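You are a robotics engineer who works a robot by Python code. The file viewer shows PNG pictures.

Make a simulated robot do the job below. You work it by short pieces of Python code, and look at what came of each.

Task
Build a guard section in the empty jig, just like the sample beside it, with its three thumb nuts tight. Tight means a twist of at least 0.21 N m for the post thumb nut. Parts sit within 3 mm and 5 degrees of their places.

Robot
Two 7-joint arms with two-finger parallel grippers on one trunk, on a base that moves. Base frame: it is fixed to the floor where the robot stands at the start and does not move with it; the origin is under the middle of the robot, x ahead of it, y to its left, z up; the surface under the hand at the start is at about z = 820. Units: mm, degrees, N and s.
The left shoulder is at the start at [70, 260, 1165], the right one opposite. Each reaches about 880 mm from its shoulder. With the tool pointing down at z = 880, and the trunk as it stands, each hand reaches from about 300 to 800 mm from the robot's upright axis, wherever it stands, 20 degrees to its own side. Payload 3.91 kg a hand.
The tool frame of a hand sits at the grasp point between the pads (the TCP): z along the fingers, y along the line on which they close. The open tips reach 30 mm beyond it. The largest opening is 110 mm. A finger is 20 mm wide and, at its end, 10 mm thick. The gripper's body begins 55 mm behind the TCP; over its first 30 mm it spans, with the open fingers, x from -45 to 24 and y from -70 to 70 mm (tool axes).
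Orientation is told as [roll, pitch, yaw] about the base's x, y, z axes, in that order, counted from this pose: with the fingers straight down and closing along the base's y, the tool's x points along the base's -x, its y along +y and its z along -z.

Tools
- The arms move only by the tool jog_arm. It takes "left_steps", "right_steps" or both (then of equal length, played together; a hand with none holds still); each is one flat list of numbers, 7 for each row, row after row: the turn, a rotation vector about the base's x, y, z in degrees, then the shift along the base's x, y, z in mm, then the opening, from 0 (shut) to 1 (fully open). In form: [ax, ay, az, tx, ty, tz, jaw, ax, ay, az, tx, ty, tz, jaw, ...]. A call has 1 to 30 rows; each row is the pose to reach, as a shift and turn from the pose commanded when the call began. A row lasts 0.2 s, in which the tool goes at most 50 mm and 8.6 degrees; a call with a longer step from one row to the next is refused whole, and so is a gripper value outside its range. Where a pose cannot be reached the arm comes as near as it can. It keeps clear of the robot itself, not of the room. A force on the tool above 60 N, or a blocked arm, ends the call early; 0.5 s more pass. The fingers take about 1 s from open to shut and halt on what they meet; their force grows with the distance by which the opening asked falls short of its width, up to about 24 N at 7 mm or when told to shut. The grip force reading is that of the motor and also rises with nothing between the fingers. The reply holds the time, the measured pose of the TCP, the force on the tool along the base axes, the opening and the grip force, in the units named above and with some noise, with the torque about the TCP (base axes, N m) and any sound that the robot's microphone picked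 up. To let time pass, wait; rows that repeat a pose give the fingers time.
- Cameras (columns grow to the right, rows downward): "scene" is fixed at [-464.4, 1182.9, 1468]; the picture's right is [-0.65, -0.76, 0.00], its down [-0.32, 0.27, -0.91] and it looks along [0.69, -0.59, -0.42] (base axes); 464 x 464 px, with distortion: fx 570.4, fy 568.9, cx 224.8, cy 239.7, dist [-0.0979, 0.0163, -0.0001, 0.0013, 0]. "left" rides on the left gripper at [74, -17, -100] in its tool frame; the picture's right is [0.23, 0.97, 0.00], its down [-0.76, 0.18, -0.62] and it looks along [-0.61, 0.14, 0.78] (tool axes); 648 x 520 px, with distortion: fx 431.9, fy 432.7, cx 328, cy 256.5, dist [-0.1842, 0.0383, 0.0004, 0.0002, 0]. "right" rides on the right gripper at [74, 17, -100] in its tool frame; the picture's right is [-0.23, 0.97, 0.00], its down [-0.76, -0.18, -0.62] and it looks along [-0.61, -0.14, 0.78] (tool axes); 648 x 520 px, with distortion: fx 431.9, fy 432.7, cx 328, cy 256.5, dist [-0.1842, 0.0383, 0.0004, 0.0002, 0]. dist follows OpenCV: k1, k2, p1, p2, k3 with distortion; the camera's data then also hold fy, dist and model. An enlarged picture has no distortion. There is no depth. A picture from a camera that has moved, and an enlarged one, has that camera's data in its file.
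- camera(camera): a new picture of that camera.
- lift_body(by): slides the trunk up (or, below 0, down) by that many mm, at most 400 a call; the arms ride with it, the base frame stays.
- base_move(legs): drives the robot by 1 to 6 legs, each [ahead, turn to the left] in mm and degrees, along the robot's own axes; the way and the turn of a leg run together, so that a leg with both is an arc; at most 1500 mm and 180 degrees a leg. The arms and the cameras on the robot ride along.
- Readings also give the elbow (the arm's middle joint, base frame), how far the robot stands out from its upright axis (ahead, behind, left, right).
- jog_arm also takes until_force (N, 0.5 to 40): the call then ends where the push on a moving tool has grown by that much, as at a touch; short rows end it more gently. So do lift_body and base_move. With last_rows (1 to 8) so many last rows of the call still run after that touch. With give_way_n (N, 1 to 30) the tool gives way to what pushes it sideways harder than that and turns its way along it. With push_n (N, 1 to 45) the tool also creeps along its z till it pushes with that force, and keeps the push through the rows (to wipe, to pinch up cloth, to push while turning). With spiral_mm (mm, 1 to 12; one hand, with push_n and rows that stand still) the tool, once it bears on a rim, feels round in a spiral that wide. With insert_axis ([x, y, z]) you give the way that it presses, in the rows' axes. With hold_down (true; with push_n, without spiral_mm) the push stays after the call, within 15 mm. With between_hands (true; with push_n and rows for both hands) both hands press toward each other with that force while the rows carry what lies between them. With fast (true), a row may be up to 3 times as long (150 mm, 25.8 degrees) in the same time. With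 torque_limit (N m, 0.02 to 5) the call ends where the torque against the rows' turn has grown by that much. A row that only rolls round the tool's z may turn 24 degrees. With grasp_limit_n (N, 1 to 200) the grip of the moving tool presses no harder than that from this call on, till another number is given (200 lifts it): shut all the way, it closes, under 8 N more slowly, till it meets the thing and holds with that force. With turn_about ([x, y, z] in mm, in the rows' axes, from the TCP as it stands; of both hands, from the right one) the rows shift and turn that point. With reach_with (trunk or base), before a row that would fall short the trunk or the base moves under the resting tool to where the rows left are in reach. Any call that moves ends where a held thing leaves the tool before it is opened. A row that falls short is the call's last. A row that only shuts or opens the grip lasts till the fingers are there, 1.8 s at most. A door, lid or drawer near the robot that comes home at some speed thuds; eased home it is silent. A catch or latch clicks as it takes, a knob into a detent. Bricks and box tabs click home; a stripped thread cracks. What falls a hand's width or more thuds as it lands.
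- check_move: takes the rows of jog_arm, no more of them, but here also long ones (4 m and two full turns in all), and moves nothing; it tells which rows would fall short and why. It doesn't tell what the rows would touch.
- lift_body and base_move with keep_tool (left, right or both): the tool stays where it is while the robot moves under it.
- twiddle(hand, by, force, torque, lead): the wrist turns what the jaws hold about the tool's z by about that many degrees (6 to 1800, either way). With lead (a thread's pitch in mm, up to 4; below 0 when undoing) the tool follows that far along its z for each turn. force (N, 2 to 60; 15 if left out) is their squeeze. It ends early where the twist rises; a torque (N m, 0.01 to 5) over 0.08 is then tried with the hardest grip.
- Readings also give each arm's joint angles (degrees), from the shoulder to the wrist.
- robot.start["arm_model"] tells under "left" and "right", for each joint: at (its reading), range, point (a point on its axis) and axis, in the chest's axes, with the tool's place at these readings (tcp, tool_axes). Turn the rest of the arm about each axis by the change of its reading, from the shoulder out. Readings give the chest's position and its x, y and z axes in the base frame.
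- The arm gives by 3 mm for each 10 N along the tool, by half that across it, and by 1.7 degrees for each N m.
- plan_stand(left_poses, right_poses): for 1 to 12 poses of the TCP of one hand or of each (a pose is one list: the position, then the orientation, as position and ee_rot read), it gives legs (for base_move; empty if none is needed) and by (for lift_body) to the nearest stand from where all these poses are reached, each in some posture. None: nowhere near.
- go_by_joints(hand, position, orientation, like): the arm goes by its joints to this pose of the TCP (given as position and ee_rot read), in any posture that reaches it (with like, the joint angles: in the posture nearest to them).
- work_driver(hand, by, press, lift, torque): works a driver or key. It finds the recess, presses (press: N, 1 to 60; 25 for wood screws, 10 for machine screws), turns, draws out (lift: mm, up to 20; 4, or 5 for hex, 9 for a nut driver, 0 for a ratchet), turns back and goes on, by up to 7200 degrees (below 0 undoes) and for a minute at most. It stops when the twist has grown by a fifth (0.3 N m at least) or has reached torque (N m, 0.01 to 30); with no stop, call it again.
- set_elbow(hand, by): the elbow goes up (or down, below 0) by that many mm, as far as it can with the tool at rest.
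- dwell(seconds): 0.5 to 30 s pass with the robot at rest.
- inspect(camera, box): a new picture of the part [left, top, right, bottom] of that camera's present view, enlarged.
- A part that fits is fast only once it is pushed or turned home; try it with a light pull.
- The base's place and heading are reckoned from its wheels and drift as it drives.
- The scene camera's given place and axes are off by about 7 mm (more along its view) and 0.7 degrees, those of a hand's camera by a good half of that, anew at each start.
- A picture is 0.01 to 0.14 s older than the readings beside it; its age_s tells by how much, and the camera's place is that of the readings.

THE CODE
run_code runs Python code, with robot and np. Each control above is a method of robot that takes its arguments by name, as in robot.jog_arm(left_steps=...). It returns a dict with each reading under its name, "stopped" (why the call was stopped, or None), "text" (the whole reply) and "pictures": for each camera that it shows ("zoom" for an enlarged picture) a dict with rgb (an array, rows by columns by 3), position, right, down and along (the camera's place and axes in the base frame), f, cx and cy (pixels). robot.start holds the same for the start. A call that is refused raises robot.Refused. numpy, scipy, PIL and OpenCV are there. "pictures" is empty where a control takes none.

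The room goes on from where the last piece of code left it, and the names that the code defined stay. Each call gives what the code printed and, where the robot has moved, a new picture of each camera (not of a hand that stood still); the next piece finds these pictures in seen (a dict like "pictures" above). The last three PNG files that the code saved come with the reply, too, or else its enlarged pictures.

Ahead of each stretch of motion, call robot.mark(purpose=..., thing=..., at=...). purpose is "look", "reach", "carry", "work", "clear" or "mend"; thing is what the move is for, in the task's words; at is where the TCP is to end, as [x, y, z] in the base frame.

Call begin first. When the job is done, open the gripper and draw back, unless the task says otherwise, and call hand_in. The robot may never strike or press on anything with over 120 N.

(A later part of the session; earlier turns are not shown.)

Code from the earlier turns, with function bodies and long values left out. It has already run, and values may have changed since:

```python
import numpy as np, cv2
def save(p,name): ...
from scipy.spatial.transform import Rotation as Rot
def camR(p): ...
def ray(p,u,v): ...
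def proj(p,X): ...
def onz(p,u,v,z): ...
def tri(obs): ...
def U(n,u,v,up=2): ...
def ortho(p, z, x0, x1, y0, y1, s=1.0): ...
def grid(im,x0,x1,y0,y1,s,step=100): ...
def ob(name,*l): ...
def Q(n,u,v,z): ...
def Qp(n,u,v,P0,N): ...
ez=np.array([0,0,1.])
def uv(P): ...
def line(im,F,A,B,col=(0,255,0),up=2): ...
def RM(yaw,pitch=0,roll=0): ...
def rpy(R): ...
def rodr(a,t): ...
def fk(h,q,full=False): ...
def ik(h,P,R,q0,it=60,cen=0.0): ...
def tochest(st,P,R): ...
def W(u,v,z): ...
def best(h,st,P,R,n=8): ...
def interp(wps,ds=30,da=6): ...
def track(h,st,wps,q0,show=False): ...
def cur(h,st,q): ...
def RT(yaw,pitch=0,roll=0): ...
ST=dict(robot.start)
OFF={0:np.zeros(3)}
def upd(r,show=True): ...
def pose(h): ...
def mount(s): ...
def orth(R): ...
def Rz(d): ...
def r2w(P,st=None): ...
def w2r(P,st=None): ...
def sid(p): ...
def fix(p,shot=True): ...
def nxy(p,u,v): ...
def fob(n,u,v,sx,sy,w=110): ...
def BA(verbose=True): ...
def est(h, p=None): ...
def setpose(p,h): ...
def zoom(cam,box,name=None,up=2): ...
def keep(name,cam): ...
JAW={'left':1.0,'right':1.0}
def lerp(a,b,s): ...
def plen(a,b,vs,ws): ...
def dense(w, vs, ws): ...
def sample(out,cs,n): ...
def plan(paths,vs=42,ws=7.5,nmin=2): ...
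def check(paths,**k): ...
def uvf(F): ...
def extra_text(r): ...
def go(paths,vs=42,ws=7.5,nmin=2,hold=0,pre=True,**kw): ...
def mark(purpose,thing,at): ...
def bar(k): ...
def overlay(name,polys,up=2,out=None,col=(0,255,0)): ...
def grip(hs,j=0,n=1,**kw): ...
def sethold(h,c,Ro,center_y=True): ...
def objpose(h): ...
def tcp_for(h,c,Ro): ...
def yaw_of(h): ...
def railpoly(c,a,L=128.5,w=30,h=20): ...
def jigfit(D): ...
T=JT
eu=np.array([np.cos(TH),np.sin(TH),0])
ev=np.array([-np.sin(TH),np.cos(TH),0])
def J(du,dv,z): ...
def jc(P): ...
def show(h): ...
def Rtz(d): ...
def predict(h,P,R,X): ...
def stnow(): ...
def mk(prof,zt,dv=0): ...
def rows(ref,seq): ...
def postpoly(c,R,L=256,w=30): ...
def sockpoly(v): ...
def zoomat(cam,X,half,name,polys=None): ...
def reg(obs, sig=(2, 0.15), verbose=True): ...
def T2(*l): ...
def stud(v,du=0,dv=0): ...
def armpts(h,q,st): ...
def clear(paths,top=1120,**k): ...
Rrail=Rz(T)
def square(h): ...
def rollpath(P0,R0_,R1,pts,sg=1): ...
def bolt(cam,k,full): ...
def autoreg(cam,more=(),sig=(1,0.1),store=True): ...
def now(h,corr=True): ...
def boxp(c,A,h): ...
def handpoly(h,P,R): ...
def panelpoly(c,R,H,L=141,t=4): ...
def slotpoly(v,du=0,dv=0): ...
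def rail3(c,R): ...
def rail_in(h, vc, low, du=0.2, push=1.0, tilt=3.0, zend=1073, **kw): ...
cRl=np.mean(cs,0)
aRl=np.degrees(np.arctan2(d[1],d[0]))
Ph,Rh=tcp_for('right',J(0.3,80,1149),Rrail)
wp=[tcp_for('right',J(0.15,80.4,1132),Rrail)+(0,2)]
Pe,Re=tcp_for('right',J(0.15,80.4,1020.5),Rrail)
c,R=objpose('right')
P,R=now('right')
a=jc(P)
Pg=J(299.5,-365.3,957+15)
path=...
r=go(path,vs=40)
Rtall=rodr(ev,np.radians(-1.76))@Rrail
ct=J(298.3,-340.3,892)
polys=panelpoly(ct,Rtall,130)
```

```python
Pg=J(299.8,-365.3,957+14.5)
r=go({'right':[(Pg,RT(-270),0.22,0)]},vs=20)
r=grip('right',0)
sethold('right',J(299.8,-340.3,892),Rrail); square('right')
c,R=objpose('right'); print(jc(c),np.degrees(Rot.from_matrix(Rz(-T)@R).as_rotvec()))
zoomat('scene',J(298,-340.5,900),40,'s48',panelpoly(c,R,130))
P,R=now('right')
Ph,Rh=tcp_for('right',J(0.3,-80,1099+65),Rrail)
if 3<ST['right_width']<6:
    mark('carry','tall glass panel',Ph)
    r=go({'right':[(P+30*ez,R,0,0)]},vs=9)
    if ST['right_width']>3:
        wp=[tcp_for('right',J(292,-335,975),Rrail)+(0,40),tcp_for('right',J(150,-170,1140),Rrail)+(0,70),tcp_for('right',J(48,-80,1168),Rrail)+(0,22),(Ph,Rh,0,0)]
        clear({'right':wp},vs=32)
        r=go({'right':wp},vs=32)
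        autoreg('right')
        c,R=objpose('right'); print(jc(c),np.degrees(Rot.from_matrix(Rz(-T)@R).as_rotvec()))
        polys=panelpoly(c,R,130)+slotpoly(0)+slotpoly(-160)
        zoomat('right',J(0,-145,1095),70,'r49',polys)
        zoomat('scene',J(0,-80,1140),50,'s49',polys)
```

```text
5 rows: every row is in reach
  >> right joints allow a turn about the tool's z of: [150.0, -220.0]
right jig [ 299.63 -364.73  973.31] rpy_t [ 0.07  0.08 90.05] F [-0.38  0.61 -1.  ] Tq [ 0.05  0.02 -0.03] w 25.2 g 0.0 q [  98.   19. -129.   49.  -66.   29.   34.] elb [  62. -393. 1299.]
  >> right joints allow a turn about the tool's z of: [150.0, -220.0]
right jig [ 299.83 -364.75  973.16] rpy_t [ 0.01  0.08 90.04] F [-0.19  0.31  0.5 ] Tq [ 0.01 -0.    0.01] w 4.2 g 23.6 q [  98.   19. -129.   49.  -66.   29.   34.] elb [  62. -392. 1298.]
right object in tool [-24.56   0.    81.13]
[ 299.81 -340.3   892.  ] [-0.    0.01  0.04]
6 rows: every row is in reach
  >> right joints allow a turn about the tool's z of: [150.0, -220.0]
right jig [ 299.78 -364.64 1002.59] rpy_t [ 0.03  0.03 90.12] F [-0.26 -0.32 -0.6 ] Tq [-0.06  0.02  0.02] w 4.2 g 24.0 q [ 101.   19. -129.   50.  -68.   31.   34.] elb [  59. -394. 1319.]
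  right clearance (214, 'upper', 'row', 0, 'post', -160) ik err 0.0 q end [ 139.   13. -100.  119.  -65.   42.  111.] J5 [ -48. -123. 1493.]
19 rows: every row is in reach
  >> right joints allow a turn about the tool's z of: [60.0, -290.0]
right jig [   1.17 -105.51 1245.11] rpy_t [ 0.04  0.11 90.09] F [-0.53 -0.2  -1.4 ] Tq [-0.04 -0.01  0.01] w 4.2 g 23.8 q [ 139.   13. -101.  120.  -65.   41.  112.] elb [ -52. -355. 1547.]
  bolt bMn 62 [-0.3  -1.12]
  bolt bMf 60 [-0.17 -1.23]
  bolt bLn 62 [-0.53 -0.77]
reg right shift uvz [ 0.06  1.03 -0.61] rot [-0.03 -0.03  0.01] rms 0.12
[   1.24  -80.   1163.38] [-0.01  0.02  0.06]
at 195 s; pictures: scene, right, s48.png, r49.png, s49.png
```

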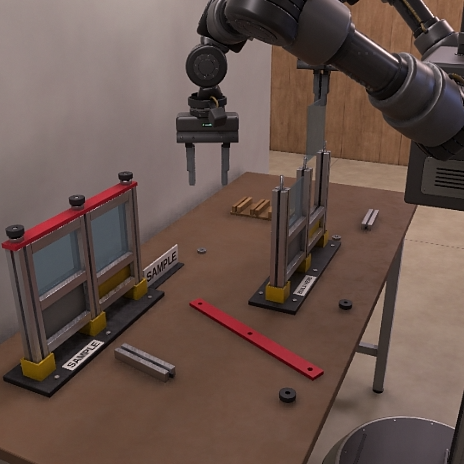

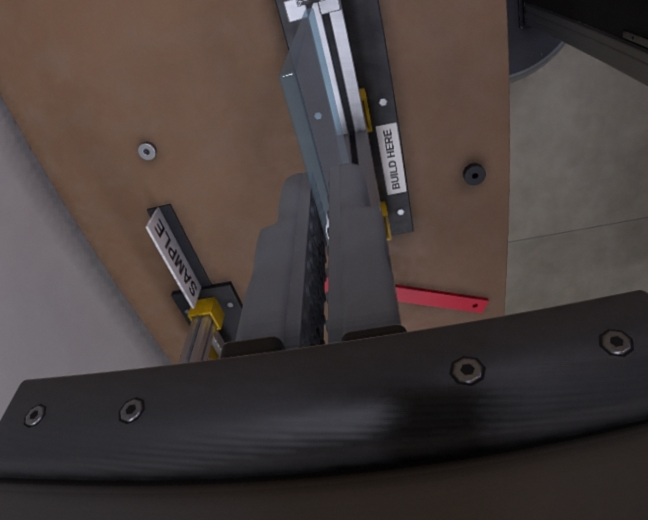

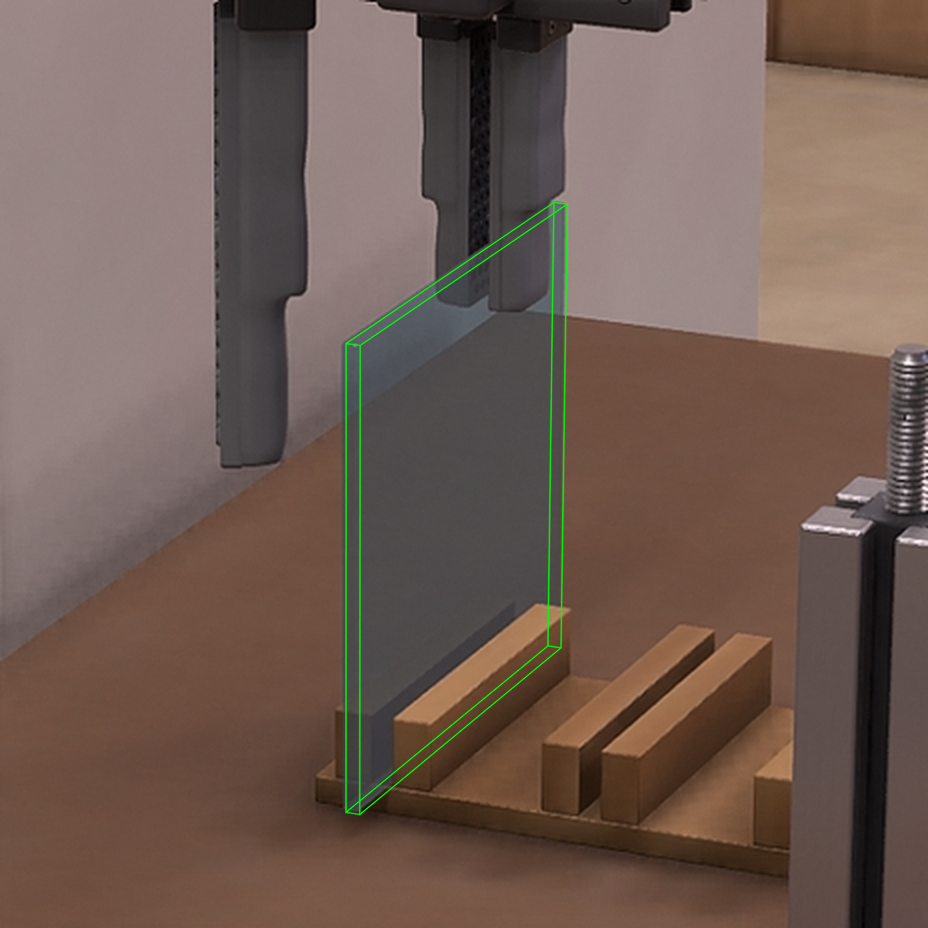

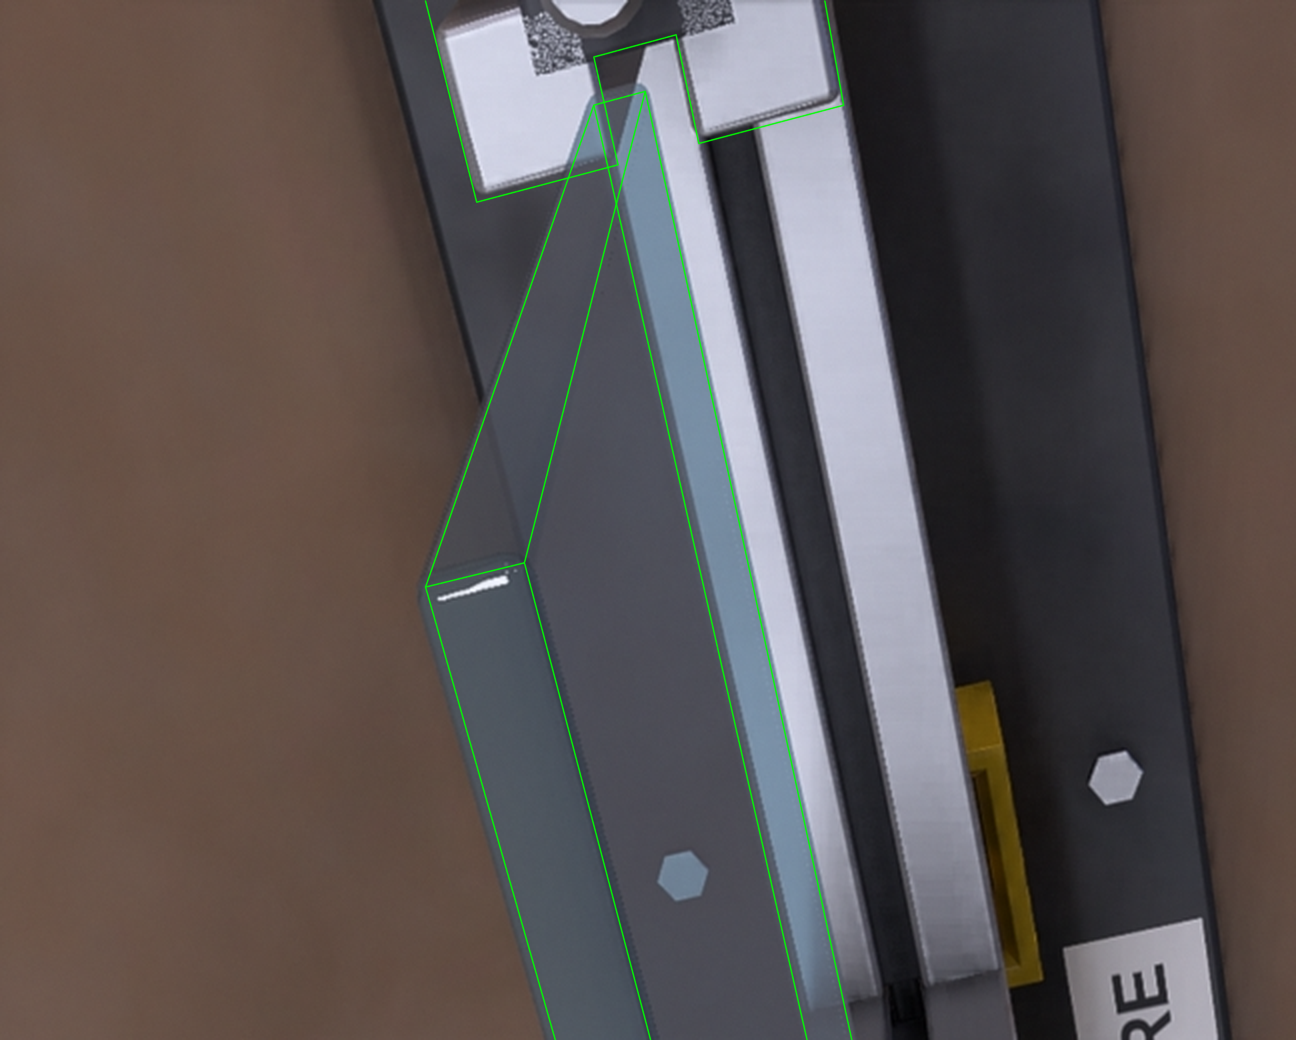

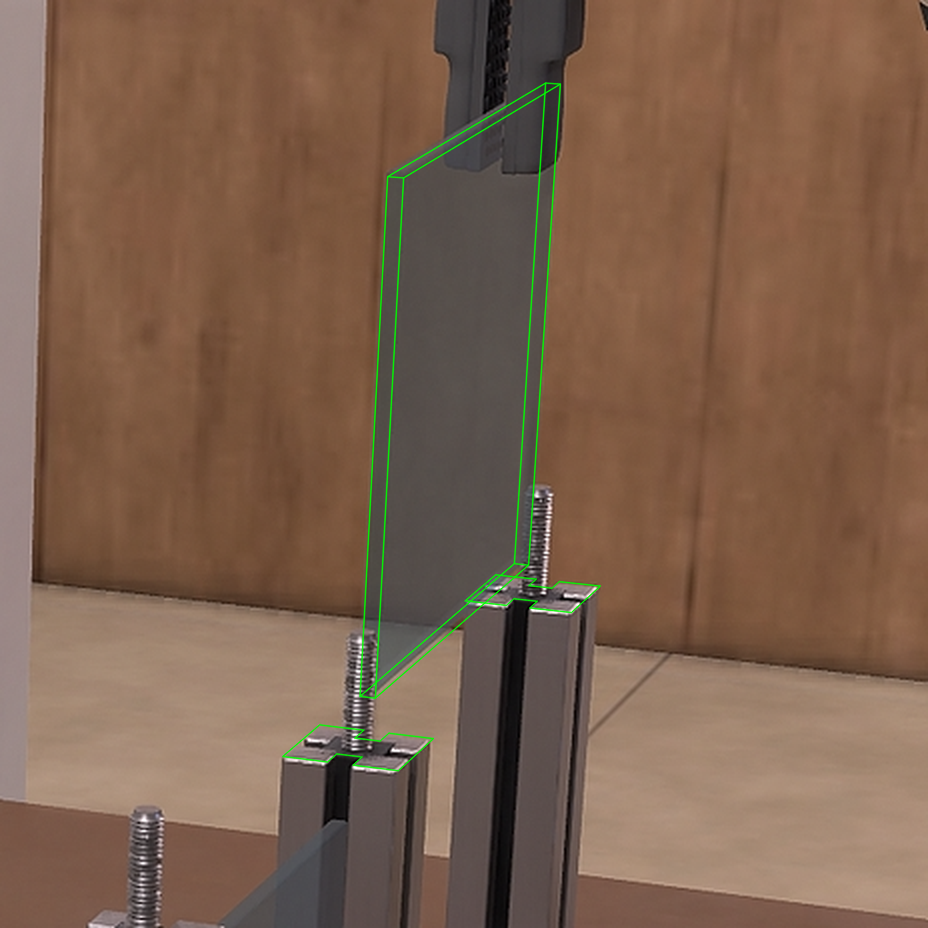

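```python
wp=[tcp_for('right',J(0.1,-80,1159),Rrail)+(0,1.5),tcp_for('right',J(0.1,-80,1146),Rrail)+(0,2)]
Pe,Re=tcp_for('right',J(-0.1,-80,1005.5),Rrail)
mark('work','tall glass panel',Pe)
r=go({'right':wp+[(Pe,Re,0,0)]},vs=6,until_force=4); print(r['stopped'])
c,R=objpose('right'); print(jc(c),np.degrees(Rot.from_matrix(Rz(-T)@R).as_rotvec()))
zoomat('scene',J(0,-80,1010),45,'s50',panelpoly(c,R,130))
```

```text
29 rows: every row is in reach
  >> right joints allow a turn about the tool's z of: [50.0, -290.0]
right jig [  -1.09 -104.41 1087.17] rpy_t [-0.03  0.08 90.05] F [-0.13 -0.05 -1.2 ] Tq [ 0.04 -0.06 -0.03] w 4.2 g 23.8 q [ 121.    8. -109.  129.  -60.   16.  119.] elb [  23. -321. 1458.]
None
[  -1.07  -79.96 1006.01] [-0.   -0.03  0.05]
at 202 s; pictures: scene, right, s50.png
```

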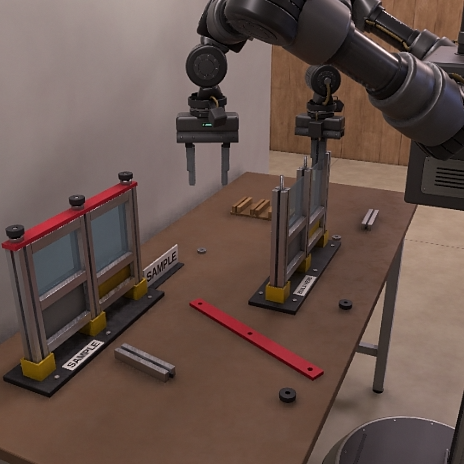

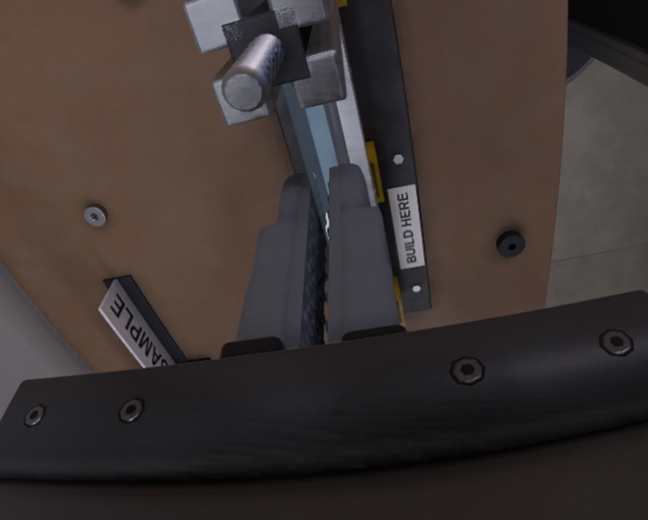

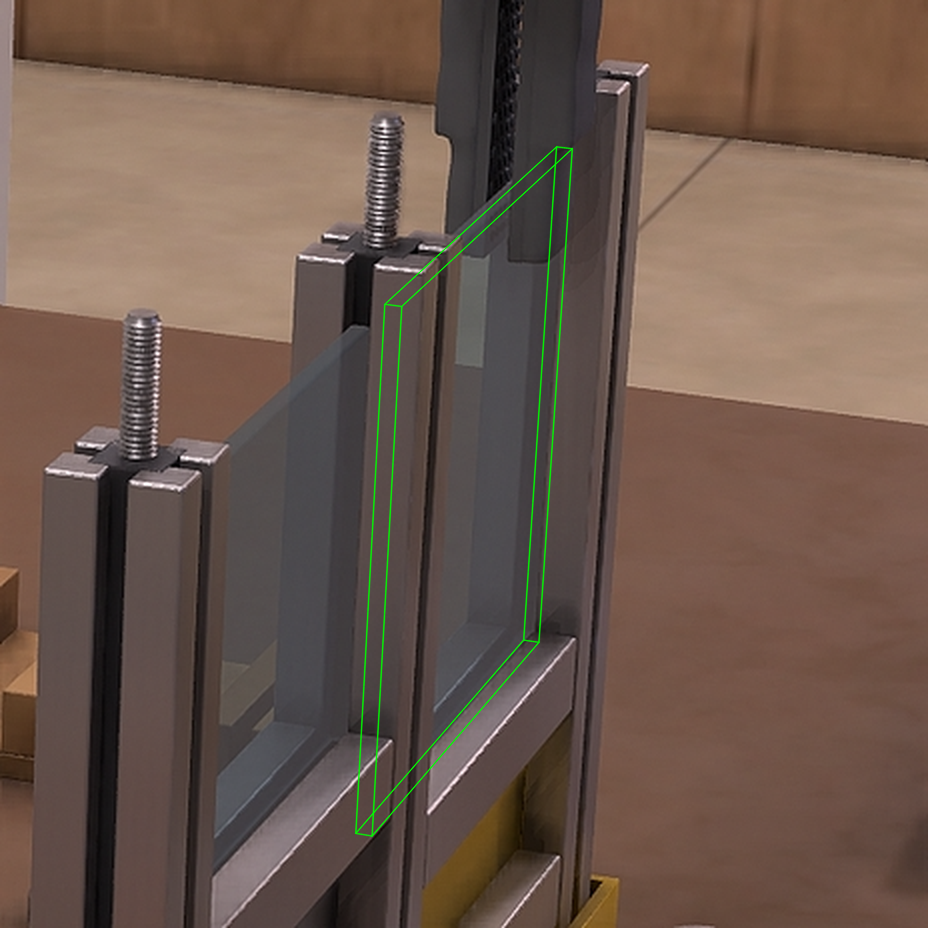

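```python
print(stnow())
print({k:v for k,v in ST.items() if k not in('text','pictures')})
print(OFF)
am=robot.start['arm_model']['left']; print(am)
```

```text
(np.float64(54.93419196751443), np.float64(25.032230328907907), np.float64(24.918994596555834), np.float64(1269.5))
{'stopped': None, 'clock': 201.7, 'left_position': [345.5, 529.2, 1158.1], 'left_ee_rot': [0.3, 0.0, -40.3], 'left_contact_force': [-0.4, 0.3, 0.2], 'left_torque': [0.01, 0.0, -0.02], 'left_width': 49.5, 'left_grip_force': 0.0, 'left_joint angles': [133.8, 42.8, -125.8, 113.8, -74.2, 26.5, 89.7], 'left_elbow': [118.0, 600.7, 1461.8], 'right_position': [423.8, 118.8, 1087.5], 'right_ee_rot': [0.0, 0.1, 114.6], 'right_contact_force': [-0.1, -0.1, -1.2], 'right_torque': [0.06, -0.04, -0.03], 'right_width': 4.2, 'right_grip_force': 23.8, 'right_joint angles': [121.0, 8.2, -109.1, 128.6, -59.9, 15.5, 119.4], 'right_elbow': [536.3, -67.7, 1458.1], 'trunk travel left (down, up)': [-779.0, 161.0], 'robot x, y, heading': [57.4, 23.3, 25.1], 'stands out': [534.0, 284.0, 578.0, 364.0], 'chest position': [54.9, 24.6, 1269.5], 'chest axes': [[0.9081, 0.4187, -0.0002], [-0.4187, 0.9081, -0.0002], [0.0001, 0.0003, 1.0]], 'arm_model': {'left': {'at': [126.28, 30.32, -117.98, 87.8, -83.65, 30.99, 141.49], 'range': [[-66.0, 170.0], [-23.0, 147.0], [-147.0, 147.0], [2.0, 144.0], [-84.0, 84.0], [-115.0, 115.0], [-172.0, 172.0]], 'point': [[69.8, 187.7, 0.1], [69.8, 260.1, 0.1], [148.8, 317.4, 58.1], [352.8, 427.4, 189.9], [527.6, 271.7, 183.9], [558.8, 296.5, 117.4], [558.8, 296.5, 62.4]], 'axis': [[0.0, -1.0, -0.0001], [-0.5919, -0.0001, 0.806], [-0.6958, -0.5047, -0.511], [0.3318, 0.4051, -0.8519], [-0.6708, -0.5337, -0.515], [-0.6225, 0.7826, -0.0001], [-0.0002, 0.0, 1.0]], 'slides': [False, False, False, False, False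, False, False], 'tcp': [558.9, 296.5, -72.6], 'tool_axes': [[-1.0, 0.0001, -0.0002], [0.0001, 1.0, 0.0], [0.0002, 0.0, -1.0]], 'A': array([[ 0.  , -1.  , -0.  ],
       [-0.59, -0.  ,  0.81],
       [-0.7 , -0.5 , -0.51],
       [ 0.33,  0.41, -0.85],
       [-0.67, -0.53, -0.51],
       [-0.62,  0.78, -0.  ],
       [-0.  ,  0.  ,  1.  ]]), 'P': array([[ 69.8, 187.7,   0.1],
       [ 69.8, 260.1,   0.1],
       [148.8, 317.4,  58.1],
       [352.8, 427.4, 189.9],
       [527.6, 271.7, 183.9],
       [558.8, 296.5, 117.4],
       [558.8, 296.5,  62.4]]), 'lo': array([ -66.,  -23., -147.,    2.,  -84., -115., -172.]), 'hi': array([170., 147., 147., 144.,  84., 115., 172.]), 'R': array([[-1.,  0.,  0.],
       [ 0.,  1., -0.],
       [-0.,  0., -1.]])}, 'right': {'at': [126.75, 15.76, -84.66, 120.35, -83.65, 38.05, -161.47], 'range': [[-66.0, 170.0], [-23.0, 147.0], [-147.0, 147.0], [2.0, 144.0], [-84.0, 84.0], [-115.0, 115.0], [-172.0, 172.0]], 'point': [[69.8, -187.9, 0.1], [69.8, -260.2, 0.1], [157.3, -291.1, 65.5], [366.5, -333.3, 225.4], [331.5, -101.8, 224.3], [376.8, -86.6, 163.2], [376.8, -86.6, 108.2]], 'axis': [[0.0, -1.0, -0.0001], [0.5985, 0.0001, -0.8011], [0.771, -0.2716, 0.576], [-0.6162, -0.0896, 0.7825], [0.7467, 0.2498, 0.6165], [-0.3173, 0.9483, 0.0001], [0.0002, 0.0002, -1.0]], 'slides': [False, False, False, False, False, False, False], 'tcp': [376.9, -86.6, -26.8], 'tool_axes': [[-1.0, 0.0005, -0.0002], [0.0005, 1.0, 0.0002], [0.0002, 0.0002, -1.0]], 'A': array([[ 0.  , -1.  , -0.  ],
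       [ 0.6 ,  0.  , -0.8 ],
       [ 0.77, -0.27,  0.58],
       [-0.62, -0.09,  0.78],
       [ 0.75,  0.25,  0.62],
       [-0.32,  0.95,  0.  ],
       [ 0.  ,  0.  , -1.  ]]), 'P': array([[  69.8, -187.9,    0.1],
       [  69.8, -260.2,    0.1],
       [ 157.3, -291.1,   65.5],
       [ 366.5, -333.3,  225.4],
       [ 331.5, -101.8,  224.3],
       [ 376.8,  -86.6,  163.2],
       [ 376.8,  -86.6,  108.2]]), 'lo': array([ -66.,  -23., -147.,    2.,  -84., -115., -172.]), 'hi': array([170., 147., 147., 144.,  84., 115., 172.]), 'R': array([[-1.,  0.,  0.],
       [ 0.,  1.,  0.],
       [-0.,  0., -1.]])}}, 'left_mean force': [-0.16, -0.08, -0.06], 'right_mean force': [0.15, -0.11, 0.06], "left joints allow a turn about the tool's z of": [260.0, -80.0], "right joints allow a turn about the tool's z of": [50.0, -290.0], 'stopped in row 6 (left hand)': 'the held thing left the tool; the commanded pose is now the measured one', 'stopped in row 10 (left hand)': "the force on the tool changed by as much as was asked; the commanded pose now lies on the row's line, as far along as the tool got", 'stopped in row 7 (right hand)': "the force on the tool changed by as much as was asked; the commanded pose now lies on the row's line, as far along as the tool got", 'stopped in row 24 (right hand)': "the force on the tool changed by as much as was asked; the commanded pose now lies on the row's line, as far along as the tool got"}
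{0: array([0., 0., 0.]), 1: array([-1.09,  1.26,  0.13]), 2: array([-0.48,  1.43,  0.17]), 3: array([-2.42,  0.95,  0.01])}
{'at': [126.28, 30.32, -117.98, 87.8, -83.65, 30.99, 141.49], 'range': [[-66.0, 170.0], [-23.0, 147.0], [-147.0, 147.0], [2.0, 144.0], [-84.0, 84.0], [-115.0, 115.0], [-172.0, 172.0]], 'point': [[69.8, 187.7, 0.1], [69.8, 260.1, 0.1], [148.8, 317.4, 58.1], [352.8, 427.4, 189.9], [527.6, 271.7, 183.9], [558.8, 296.5, 117.4], [558.8, 296.5, 62.4]], 'axis': [[0.0, -1.0, -0.0001], [-0.5919, -0.0001, 0.806], [-0.6958, -0.5047, -0.511], [0.3318, 0.4051, -0.8519], [-0.6708, -0.5337, -0.515], [-0.6225, 0.7826, -0.0001], [-0.0002, 0.0, 1.0]], 'slides': [False, False, False, False, False, False, False], 'tcp': [558.9, 296.5, -72.6], 'tool_axes': [[-1.0, 0.0001, -0.0002], [0.0001, 1.0, 0.0], [0.0002, 0.0, -1.0]], 'A': array([[ 0.  , -1.  , -0.  ],
       [-0.59, -0.  ,  0.81],
       [-0.7 , -0.5 , -0.51],
       [ 0.33,  0.41, -0.85],
       [-0.67, -0.53, -0.51],
       [-0.62,  0.78, -0.  ],
       [-0.  ,  0.  ,  1.  ]]), 'P': array([[ 69.8, 187.7,   0.1],
       [ 69.8, 260.1,   0.1],
       [148.8, 317.4,  58.1],
       [352.8, 427.4, 189.9],
       [527.6, 271.7, 183.9],
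       [558.8, 296.5, 117.4],
       [558.8, 296.5,  62.4]]), 'lo': array([ -66.,  -23., -147.,    2.,  -84., -115., -172.]), 'hi': array([170., 147., 147., 144.,  84., 115., 172.]), 'R': array([[-1.,  0.,  0.],
       [ 0.,  1., -0.],
       [-0.,  0., -1.]])}
at 202 s; pictures: none, as the robot has not moved
```

```python
st=stnow()
cRi,aRi=bar('Ri'); print(jc(cRi),aRi,jc(cRl),aRl)
def rch(h,P,R,z,du=0):
    s=(st[0]+du*eu[0],st[1]+du*eu[1],st[2],z); e,m,q=best(h,s,P,R,n=5); return ('%5.0f'%(-m) if e==0 else ' X%3.0f'%e)
items=[('Ri','right',J(-91,-424,852),RT(-270+1.6)),('Ri+60','right',J(-91,-424,912),RT(-270+1.6)),
('Rl','left',J(120,495,852),RT(-11.2)),('strip','left',J(3,315,850),RT(-24)),
('wA R','right',J(274.5,-6,850),RT(-330)),('wA L','left',J(274.5,-6,850),RT(-20)),
('wB','right',J(-31,-237,850),RT(-270)),('wB+60','right',J(-31,-237,910),RT(-270)),('wC','right',J(138,-198,850),RT(-270)),
('nB','right',J(30,-279,850),RT(-270)),('nk L','left',J(-146,124,851),RT(-90)),('nk L+50','left',J(-146,124,901),RT(-90)),('nk R','right',J(-146,124,851),RT(-270)),
('nz','left',J(-130,467,851),RT(-45)),('nz+50','left',J(-130,467,901),RT(-45)),
('sL','left',J(0,160,1140),RT(-90)),('sM L','left',J(0,0,1140),RT(-90)),('sM R','right',J(0,0,1140),RT(-270)),('sR','right',J(0,-160,1140),RT(-270))]
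zs=[1150,1210,1270,1310,1350,1390,1428]
print('        ',zs)
for n,h,P,R in items: print('%8s'%n,' '.join(rch(h,P,R,z) for z in zs))
```

```text
[ -92.06 -399.5   839.05] 1.4960911206943186 [144.24 489.75 839.3 ] -11.178192601839587
         [1150, 1210, 1270, 1310, 1350, 1390, 1428]
      Ri  X 12     3  X183    17  X208  X222    38
   Ri+60  X 25  X207     3     8  X185    21  X212
      Rl    10    15    20    24    27    32    35
   strip    12    14    17    20    24    28    34
    wA R  X106  X125  X135  X145  X 65  X166  X 85
    wA L     7     5  X  6  X 16  X 29  X 46  X 64
      wB  X144     9  X153    17    18  X187  X202
   wB+60     0     3     9    14    16  X184    20
      wC    17    17    18  X133  X147    24    26
      nB  X187    16    17    19  X189    24    27
    nk L  X 47  X 23     2     9    13    14    18
 nk L+50  X 59  X 43  X 18     0     7    12    14
    nk R  X 39  X 35  X 28  X 22  X 15  X242     2
      nz     5    13    20    25    31    38    45
   nz+50  X 48     5    14    19    24    30    36
      sL    15    11     7     6     6     7     9
    sM L    21    23    22    21    21    21    20
    sM R    21  X121  X127    17    16    15    14
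      sR    18  X150    12    11    11  X140  X129
at 202 s; pictures: none, as the robot has not moved
```

```python
P,R=now('right'); a=jc(P)
RRi=RT(-270+aRi); dRi=Rz(T+aRi)@np.array([0,1.,0])
Pg=cRi-25*dRi; Pg[2]=852.3; print(jc(Pg))
JAW['right']=0.22
path={'right':[(J(a[0],a[1],1128),RT(-270),0.22,18),(J(75,-135,1135),RT(-270),0.3,50),(J(70,-300,1060),RT(-270),0.45,70),(J(-35,-424,935),RRi,0.5,40),(Pg+45*ez,RRi,0.5,0)]}
clear(path,vs=38); check(path,vs=38)
JAW['right']=0
```

```text
[ -91.41 -424.5   852.3 ]
  right clearance (86, 'ring', 'row', 0, 'post', -160) ik err 0.0 q end [  90.   68. -123.  139.  -67.  -24.   65.] J5 [ -62. -437. 1158.]
17 rows: every row is in reach
at 202 s; pictures: scene
```

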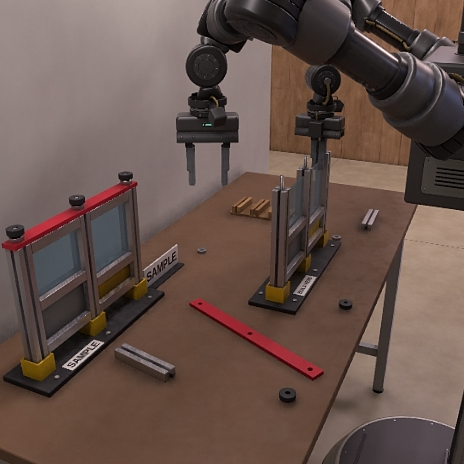

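```python
mark('clear','tall glass panel',P+40*ez)
r=grip('right',0.22)
mark('reach','top right rail',Pg)
r=go(path,vs=38)
RoRi=Rz(aRi)@Rrail; cc=cRi.copy(); cc[2]=829.4
polys=rail3(cc,RoRi)
keep('r51','right'); overlay('r51',polys)
zoomat('scene',cc+[0,0,25],30,'s51',polys)
zoomat('scene',J(0,-80,1010),45,'s51b',panelpoly(J(0,-80,1007),Rrail,130))
```

```text
>> right joints allow a turn about the tool's z of: [50.0, -290.0]
right jig [  -1.05 -104.23 1087.06] rpy_t [-0.03  0.09 90.05] F [-0.98 -0.21 -0.3 ] Tq [ 0.01 -0.02  0.02] w 24.0 g 0.0 q [ 121.    8. -109.  128.  -60.   16.  119.] elb [  23. -321. 1458.]
17 rows: every row is in reach
  >> right joints allow a turn about the tool's z of: [100.0, -230.0]
right jig [ -93.86 -425.36  896.39] rpy_t [-0.07 -0.34 91.35] F [-0.52 -0.42 -0.3 ] Tq [-0.02  0.01 -0.01] w 54.1 g 0.1 q [  90.   69. -124.  140.  -66.  -25.   64.] elb [-141. -642. 1253.]
at 206 s; pictures: scene, right, r51.png, s51.png, s51b.png
```

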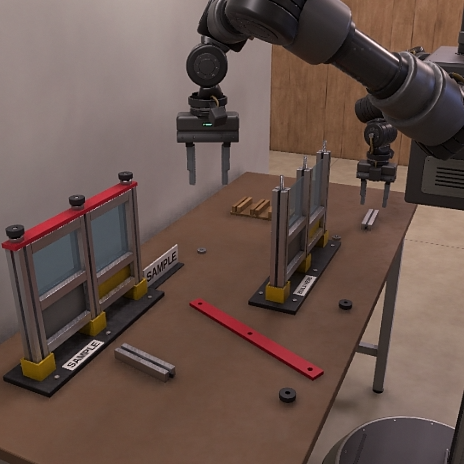

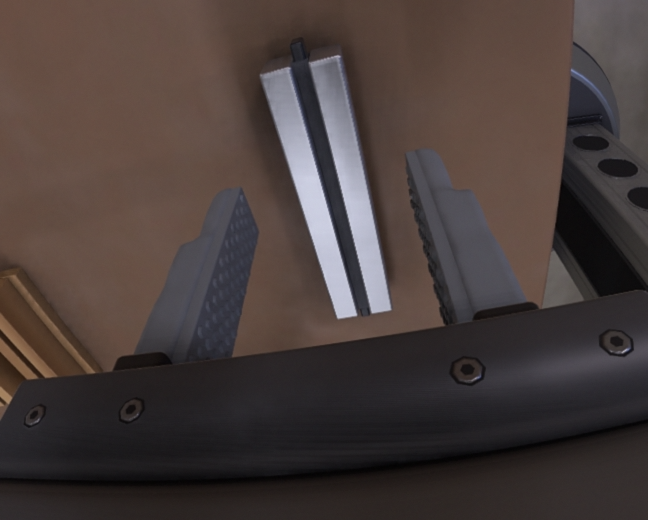

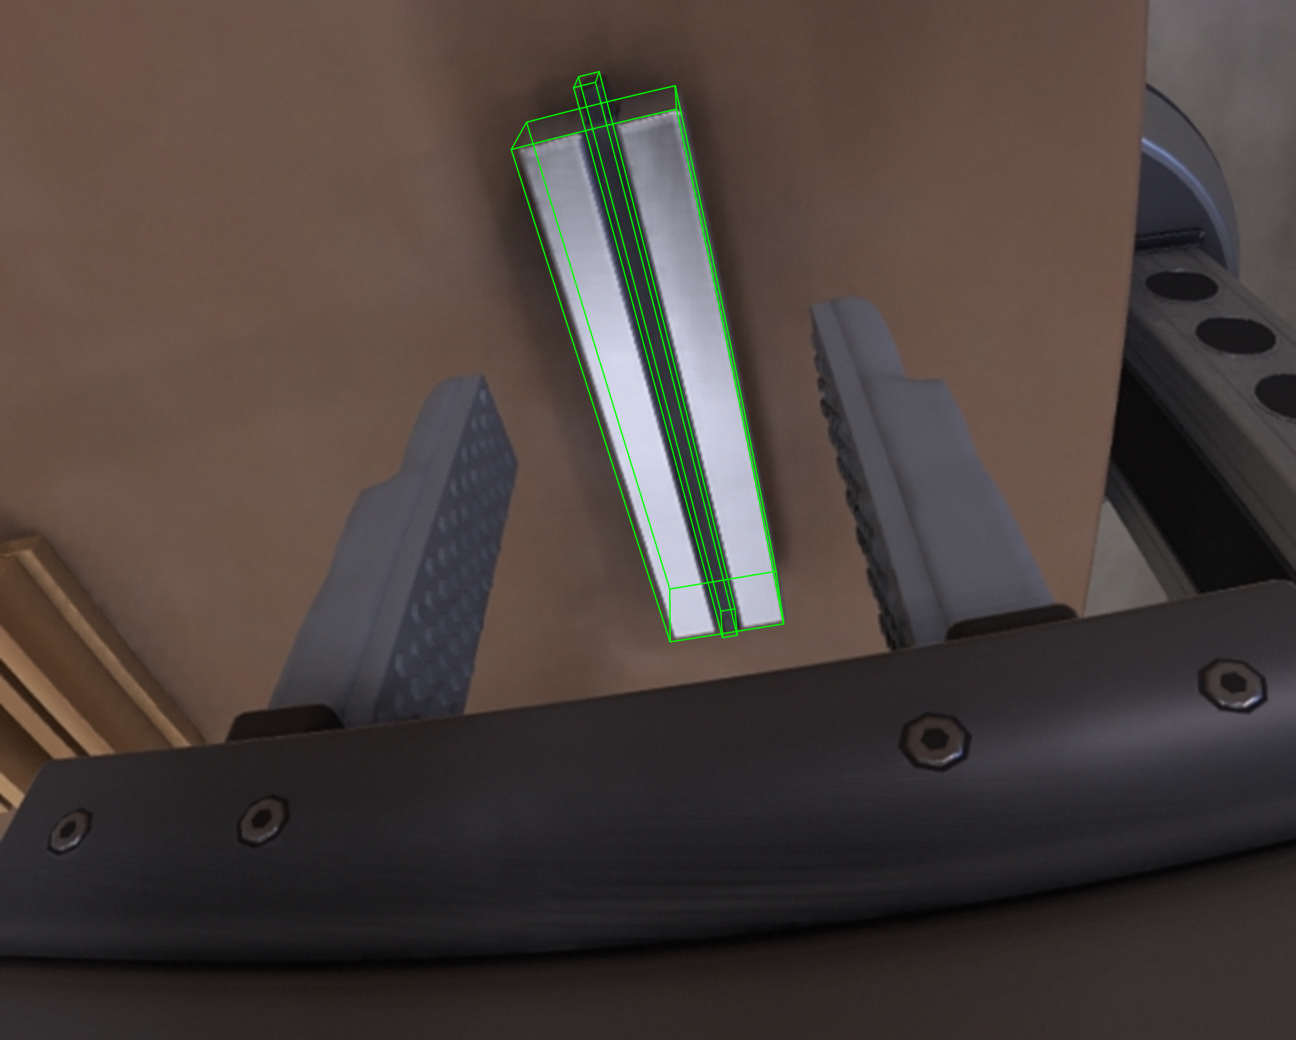

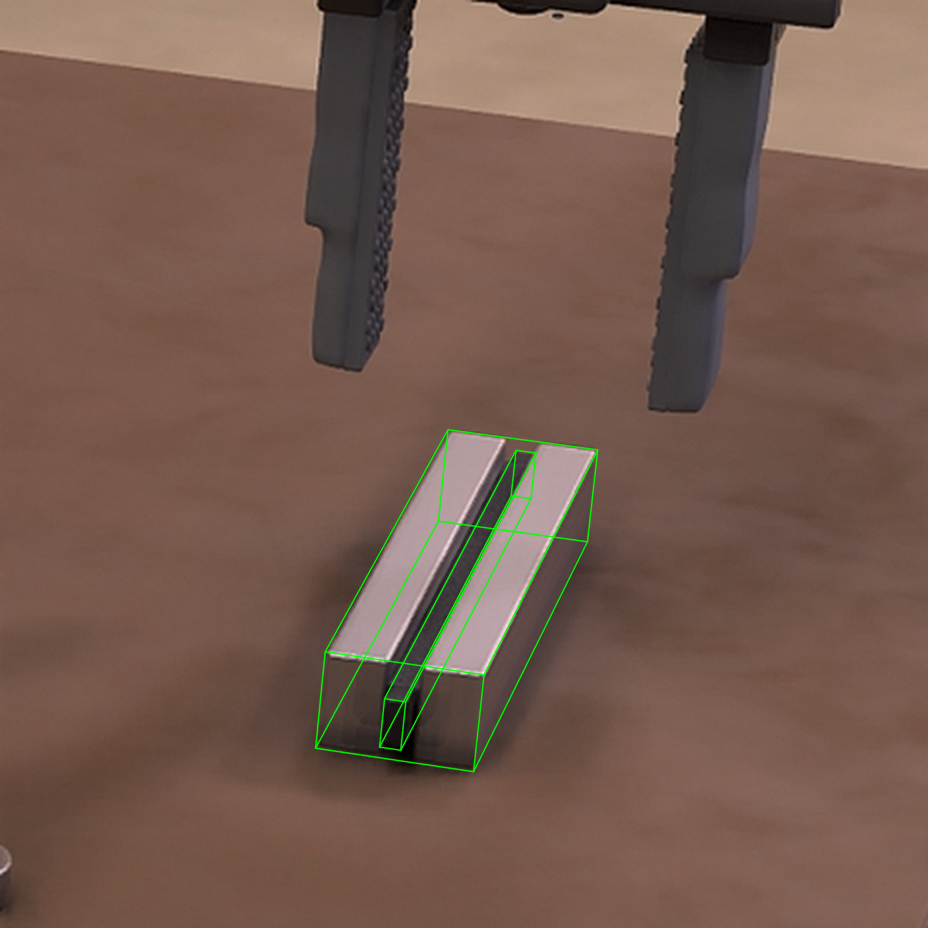

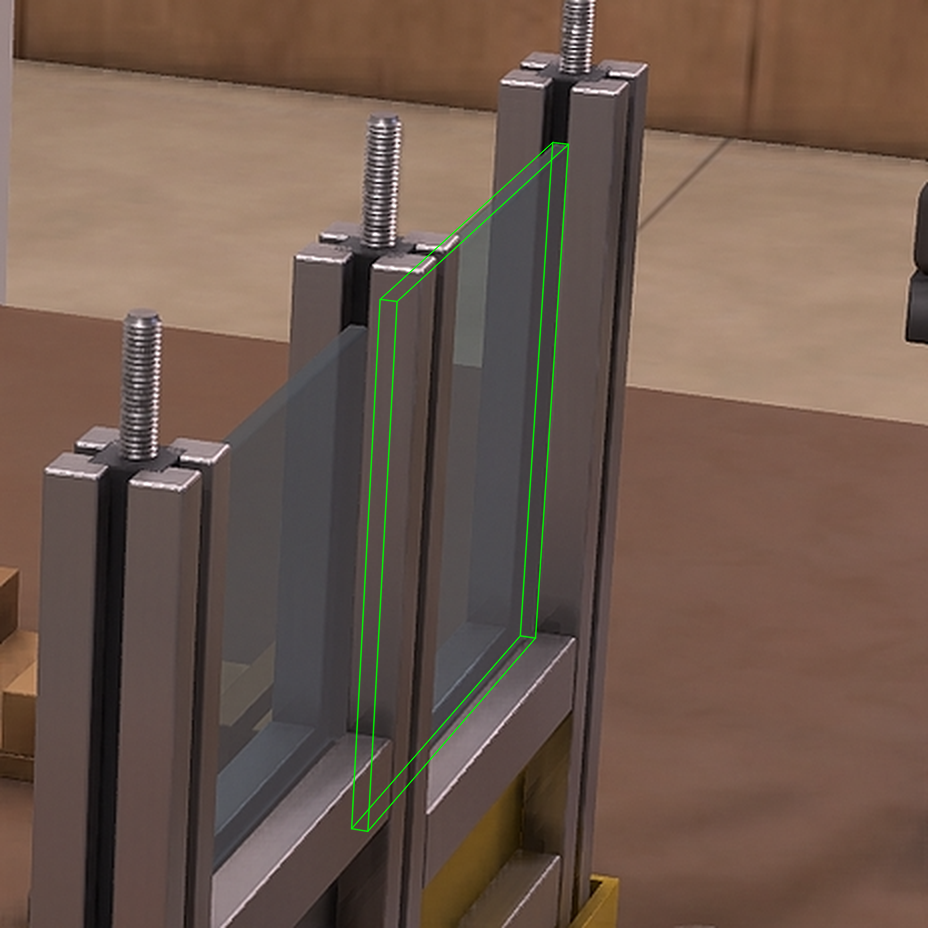

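```python
r=go({'right':[(Pg,RRi,0.42,0)]},vs=18)
r=grip('right',0)
sethold('right',cc,RoRi); square('right')
P,R=now('right')
Ph,Rh=tcp_for('right',J(0.2,-80,1110),Rrail)
if 28<ST['right_width']<31:
    mark('carry','top right rail',Ph)
    r=go({'right':[(P+28*ez,R,0,0)]},vs=8)
    if ST['right_width']>28:
        wp=[tcp_for('right',J(-45,-398,900),RoRi)+(0,30),tcp_for('right',J(85,-300,1075),Rrail)+(0,70),tcp_for('right',J(55,-80,1114),Rrail)+(0,25),(Ph,Rh,0,0)]
        clear({'right':wp},vs=32)
        r=go({'right':wp},vs=32)
        autoreg('right')
        c,R=objpose('right'); print(jc(c),np.degrees(Rot.from_matrix(Rz(-T)@R).as_rotvec()))
        polys=rail3(c,R)+slotpoly(0)+slotpoly(-160)
        zoomat('right',J(0,-140,1100),90,'r52',polys)
        zoomat('scene',J(0,-80,1100),35,'s52',polys)
```

```text
4 rows: every row is in reach
  >> right joints allow a turn about the tool's z of: [110.0, -230.0]
right jig [ -87.61 -424.36  852.91] rpy_t [-0.09  0.22 91.35] F [ 0.18 -0.08 -0.2 ] Tq [ 0.   -0.01  0.  ] w 49.9 g 0.0 q [  82.   66. -124.  133.  -60.  -29.   59.] elb [-127. -630. 1228.]
  >> right joints allow a turn about the tool's z of: [110.0, -230.0]
right jig [ -88.66 -423.91  852.35] rpy_t [ 0.01  0.21 91.36] F [ 0.29 -0.57  0.5 ] Tq [ 0.03 -0.01 -0.01] w 29.5 g 23.9 q [  82.   66. -124.  133.  -60.  -29.   59.] elb [-130. -631. 1230.]
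right object in tool [-24.57   0.    22.86]
6 rows: every row is in reach
  >> right joints allow a turn about the tool's z of: [110.0, -230.0]
right jig [ -88.1  -425.98  880.55] rpy_t [-0.06  0.27 91.39] F [ 0.17  0.36 -0.4 ] Tq [-0.04 -0.01 -0.02] w 29.5 g 23.8 q [  86.   68. -123.  137.  -65.  -26.   63.] elb [-133. -634. 1238.]
  right clearance (112, 'ring', 'row', 14, 'post', -160) ik err 0.0 q end [ 125.   10. -104.  127.  -64.   23.  118.] J5 [ -27. -118. 1394.]
20 rows: every row is in reach
  >> right joints allow a turn about the tool's z of: [50.0, -290.0]
right jig [   0.26 -101.23 1133.77] rpy_t [ 0.04  0.04 90.33] F [ 0.23 -0.22 -0.6 ] Tq [-0.03  0.    0.01] w 29.5 g 24.2 q [ 122.   11. -100.  127.  -67.   23.  118.] elb [  19. -337. 1464.]
  bolt bMn 63 [-0.43 -0.32]
reg right shift uvz [0.27 0.17 0.06] rot [-0.02 -0.02 -0.  ] rms 0.01
[   0.33  -77.34 1111.44] [0.18 0.02 0.32]
at 214 s; pictures: scene, right, r52.png, s52.png
```

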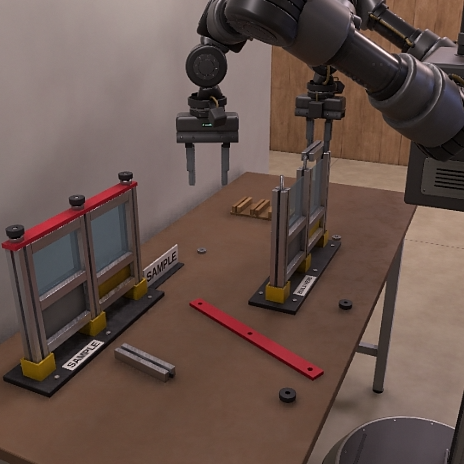

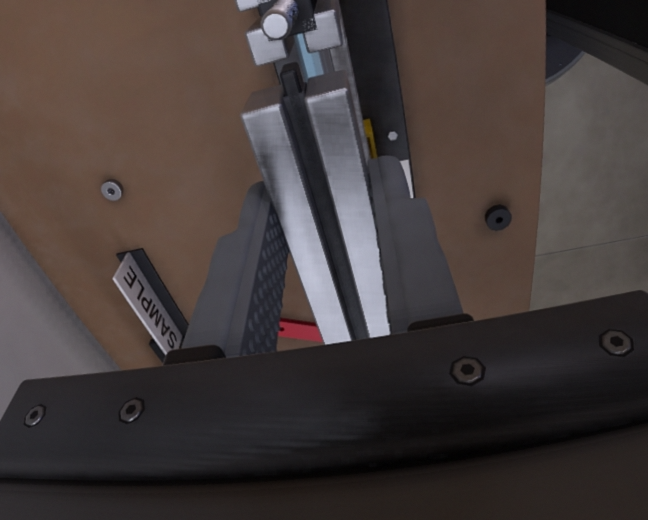

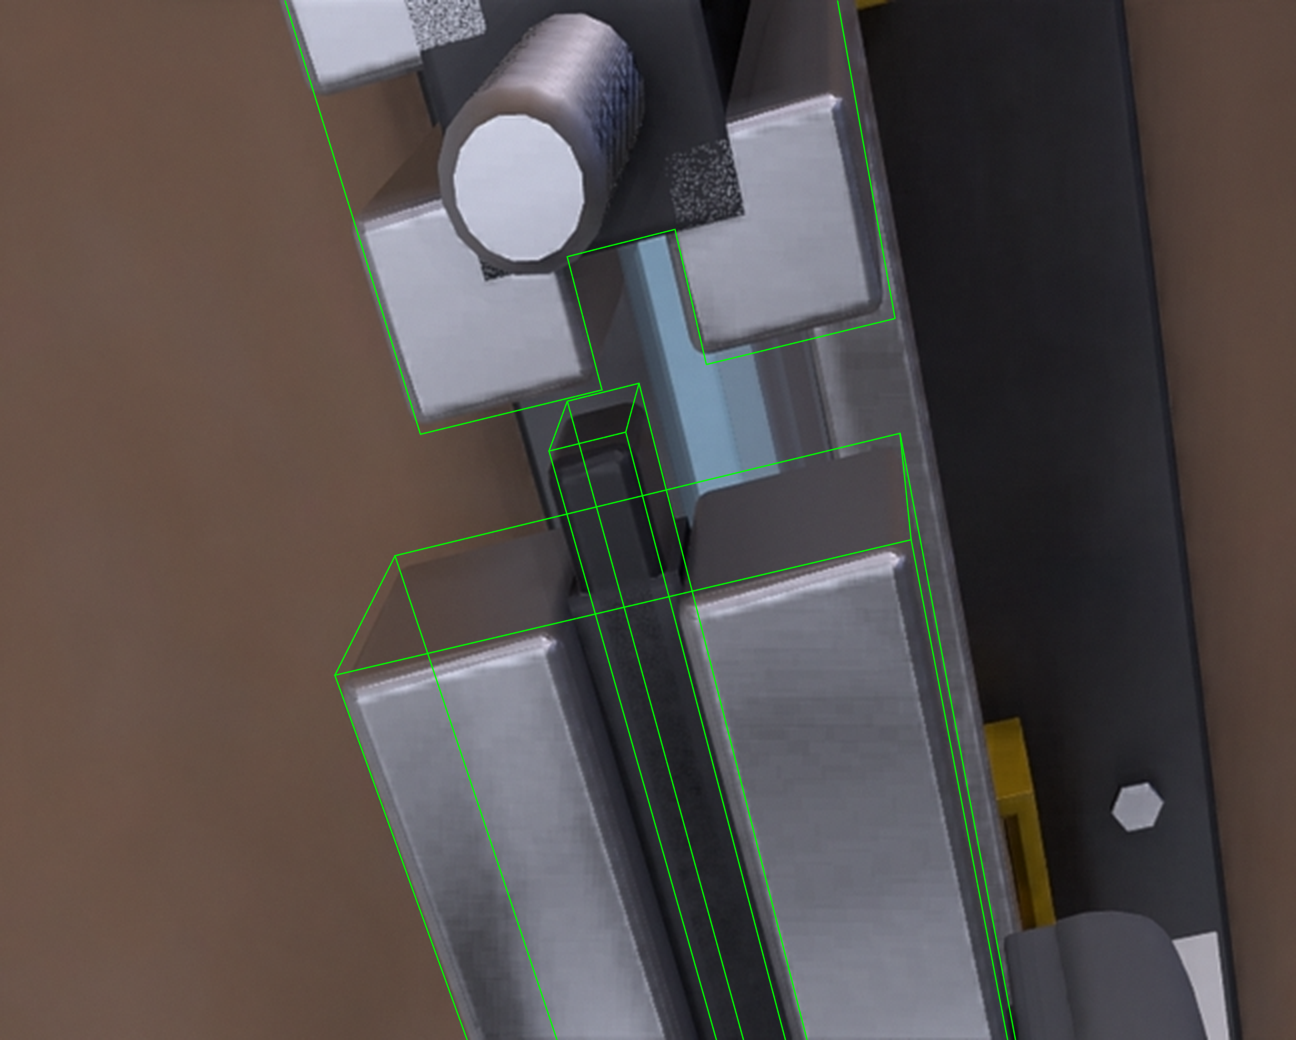

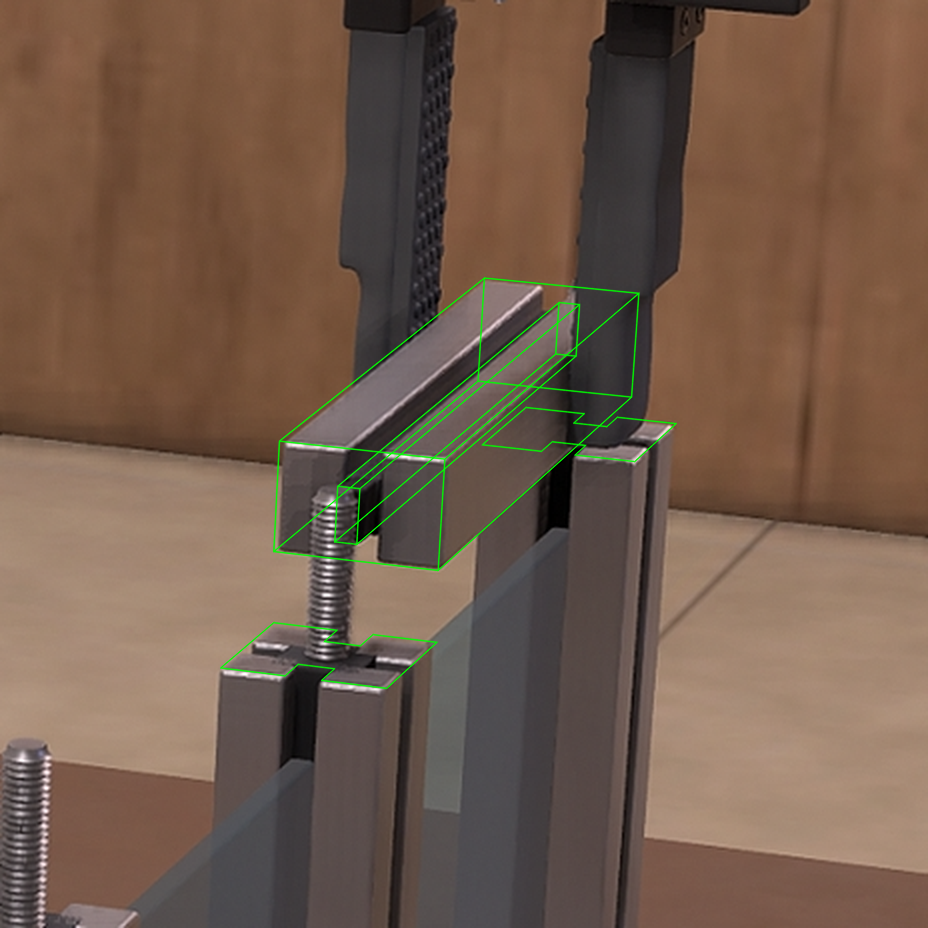

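```python
c,R=objpose('right'); sethold('right',J(-0.05,-76.4,1111.3),R,False)
def rail_top(h,vc,low,du=0.2,push=1.0,tilt=3.0,zend=1075.5,**kw):
    Rt_=rodr(eu,np.radians(-low*tilt))@Rrail
    W_=[(J(du,vc-low*2.0,1088+5.5+10),Rt_,1.5),(J(du,vc-low*2.0,1087.4+10),Rt_,0.8),(J(du,vc+low*push,1087.2+10),Rt_,0.8),(J(du,vc+low*push*0.7,1081+10),Rrail,1.5),(J(du,vc,1083),Rrail,1),(J(du,vc,zend),Rrail,0)]
    wp=[tcp_for(h,c,R)+(0,b) for c,R,b in W_]
    r=go({h:wp},vs=2.2,ws=1.2,until_force=4,**kw); c,R=objpose(h); print('rail',jc(c),np.degrees(Rot.from_matrix(Rz(-T)@R).as_rotvec())); return r
mark('work','top right rail',tcp_for('right',J(0,-80,1077),Rrail)[0])
r=rail_top('right',-80.2,-1); print(r['stopped'])
c,R=objpose('right')
polys=rail3(c,R)+slotpoly(-160)+slotpoly(0)
zoomat('scene',J(0,-80,1085),35,'s53',polys)
zoomat('right',J(0,-140,1088),110,'r53',polys)
```

```text
right object in tool [-25.51   0.37  23.  ]
20 rows: every row is in reach
STOPPED: stopped in row 20 (right hand): the force on the tool changed by as much as was asked; the commanded pose now lies on the row's line, as far along as the tool got
  >> right joints allow a turn about the tool's z of: [50.0, -290.0]
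  >> stopped in row 20 (right hand): the force on the tool changed by as much as was asked; the commanded pose now lies on the row's line, as far along as the tool got
right jig [  -0.05 -105.68 1098.85] rpy_t [-0.11  0.21 89.75] F [ 0.88 -0.96  0.3 ] Tq [-0.01 -0.02  0.  ] w 29.5 g 23.6 q [ 118.   10. -102.  128.  -68.   17.  119.] elb [  32. -332. 1440.]
rail [  -0.27  -80.25 1075.75] [ 0.   -0.11 -0.25]
stopped in row 20 (right hand): the force on the tool changed by as much as was asked; the commanded pose now lies on the row's line, as far along as the tool got
at 219 s; pictures: scene, right, s53.png, r53.png
```

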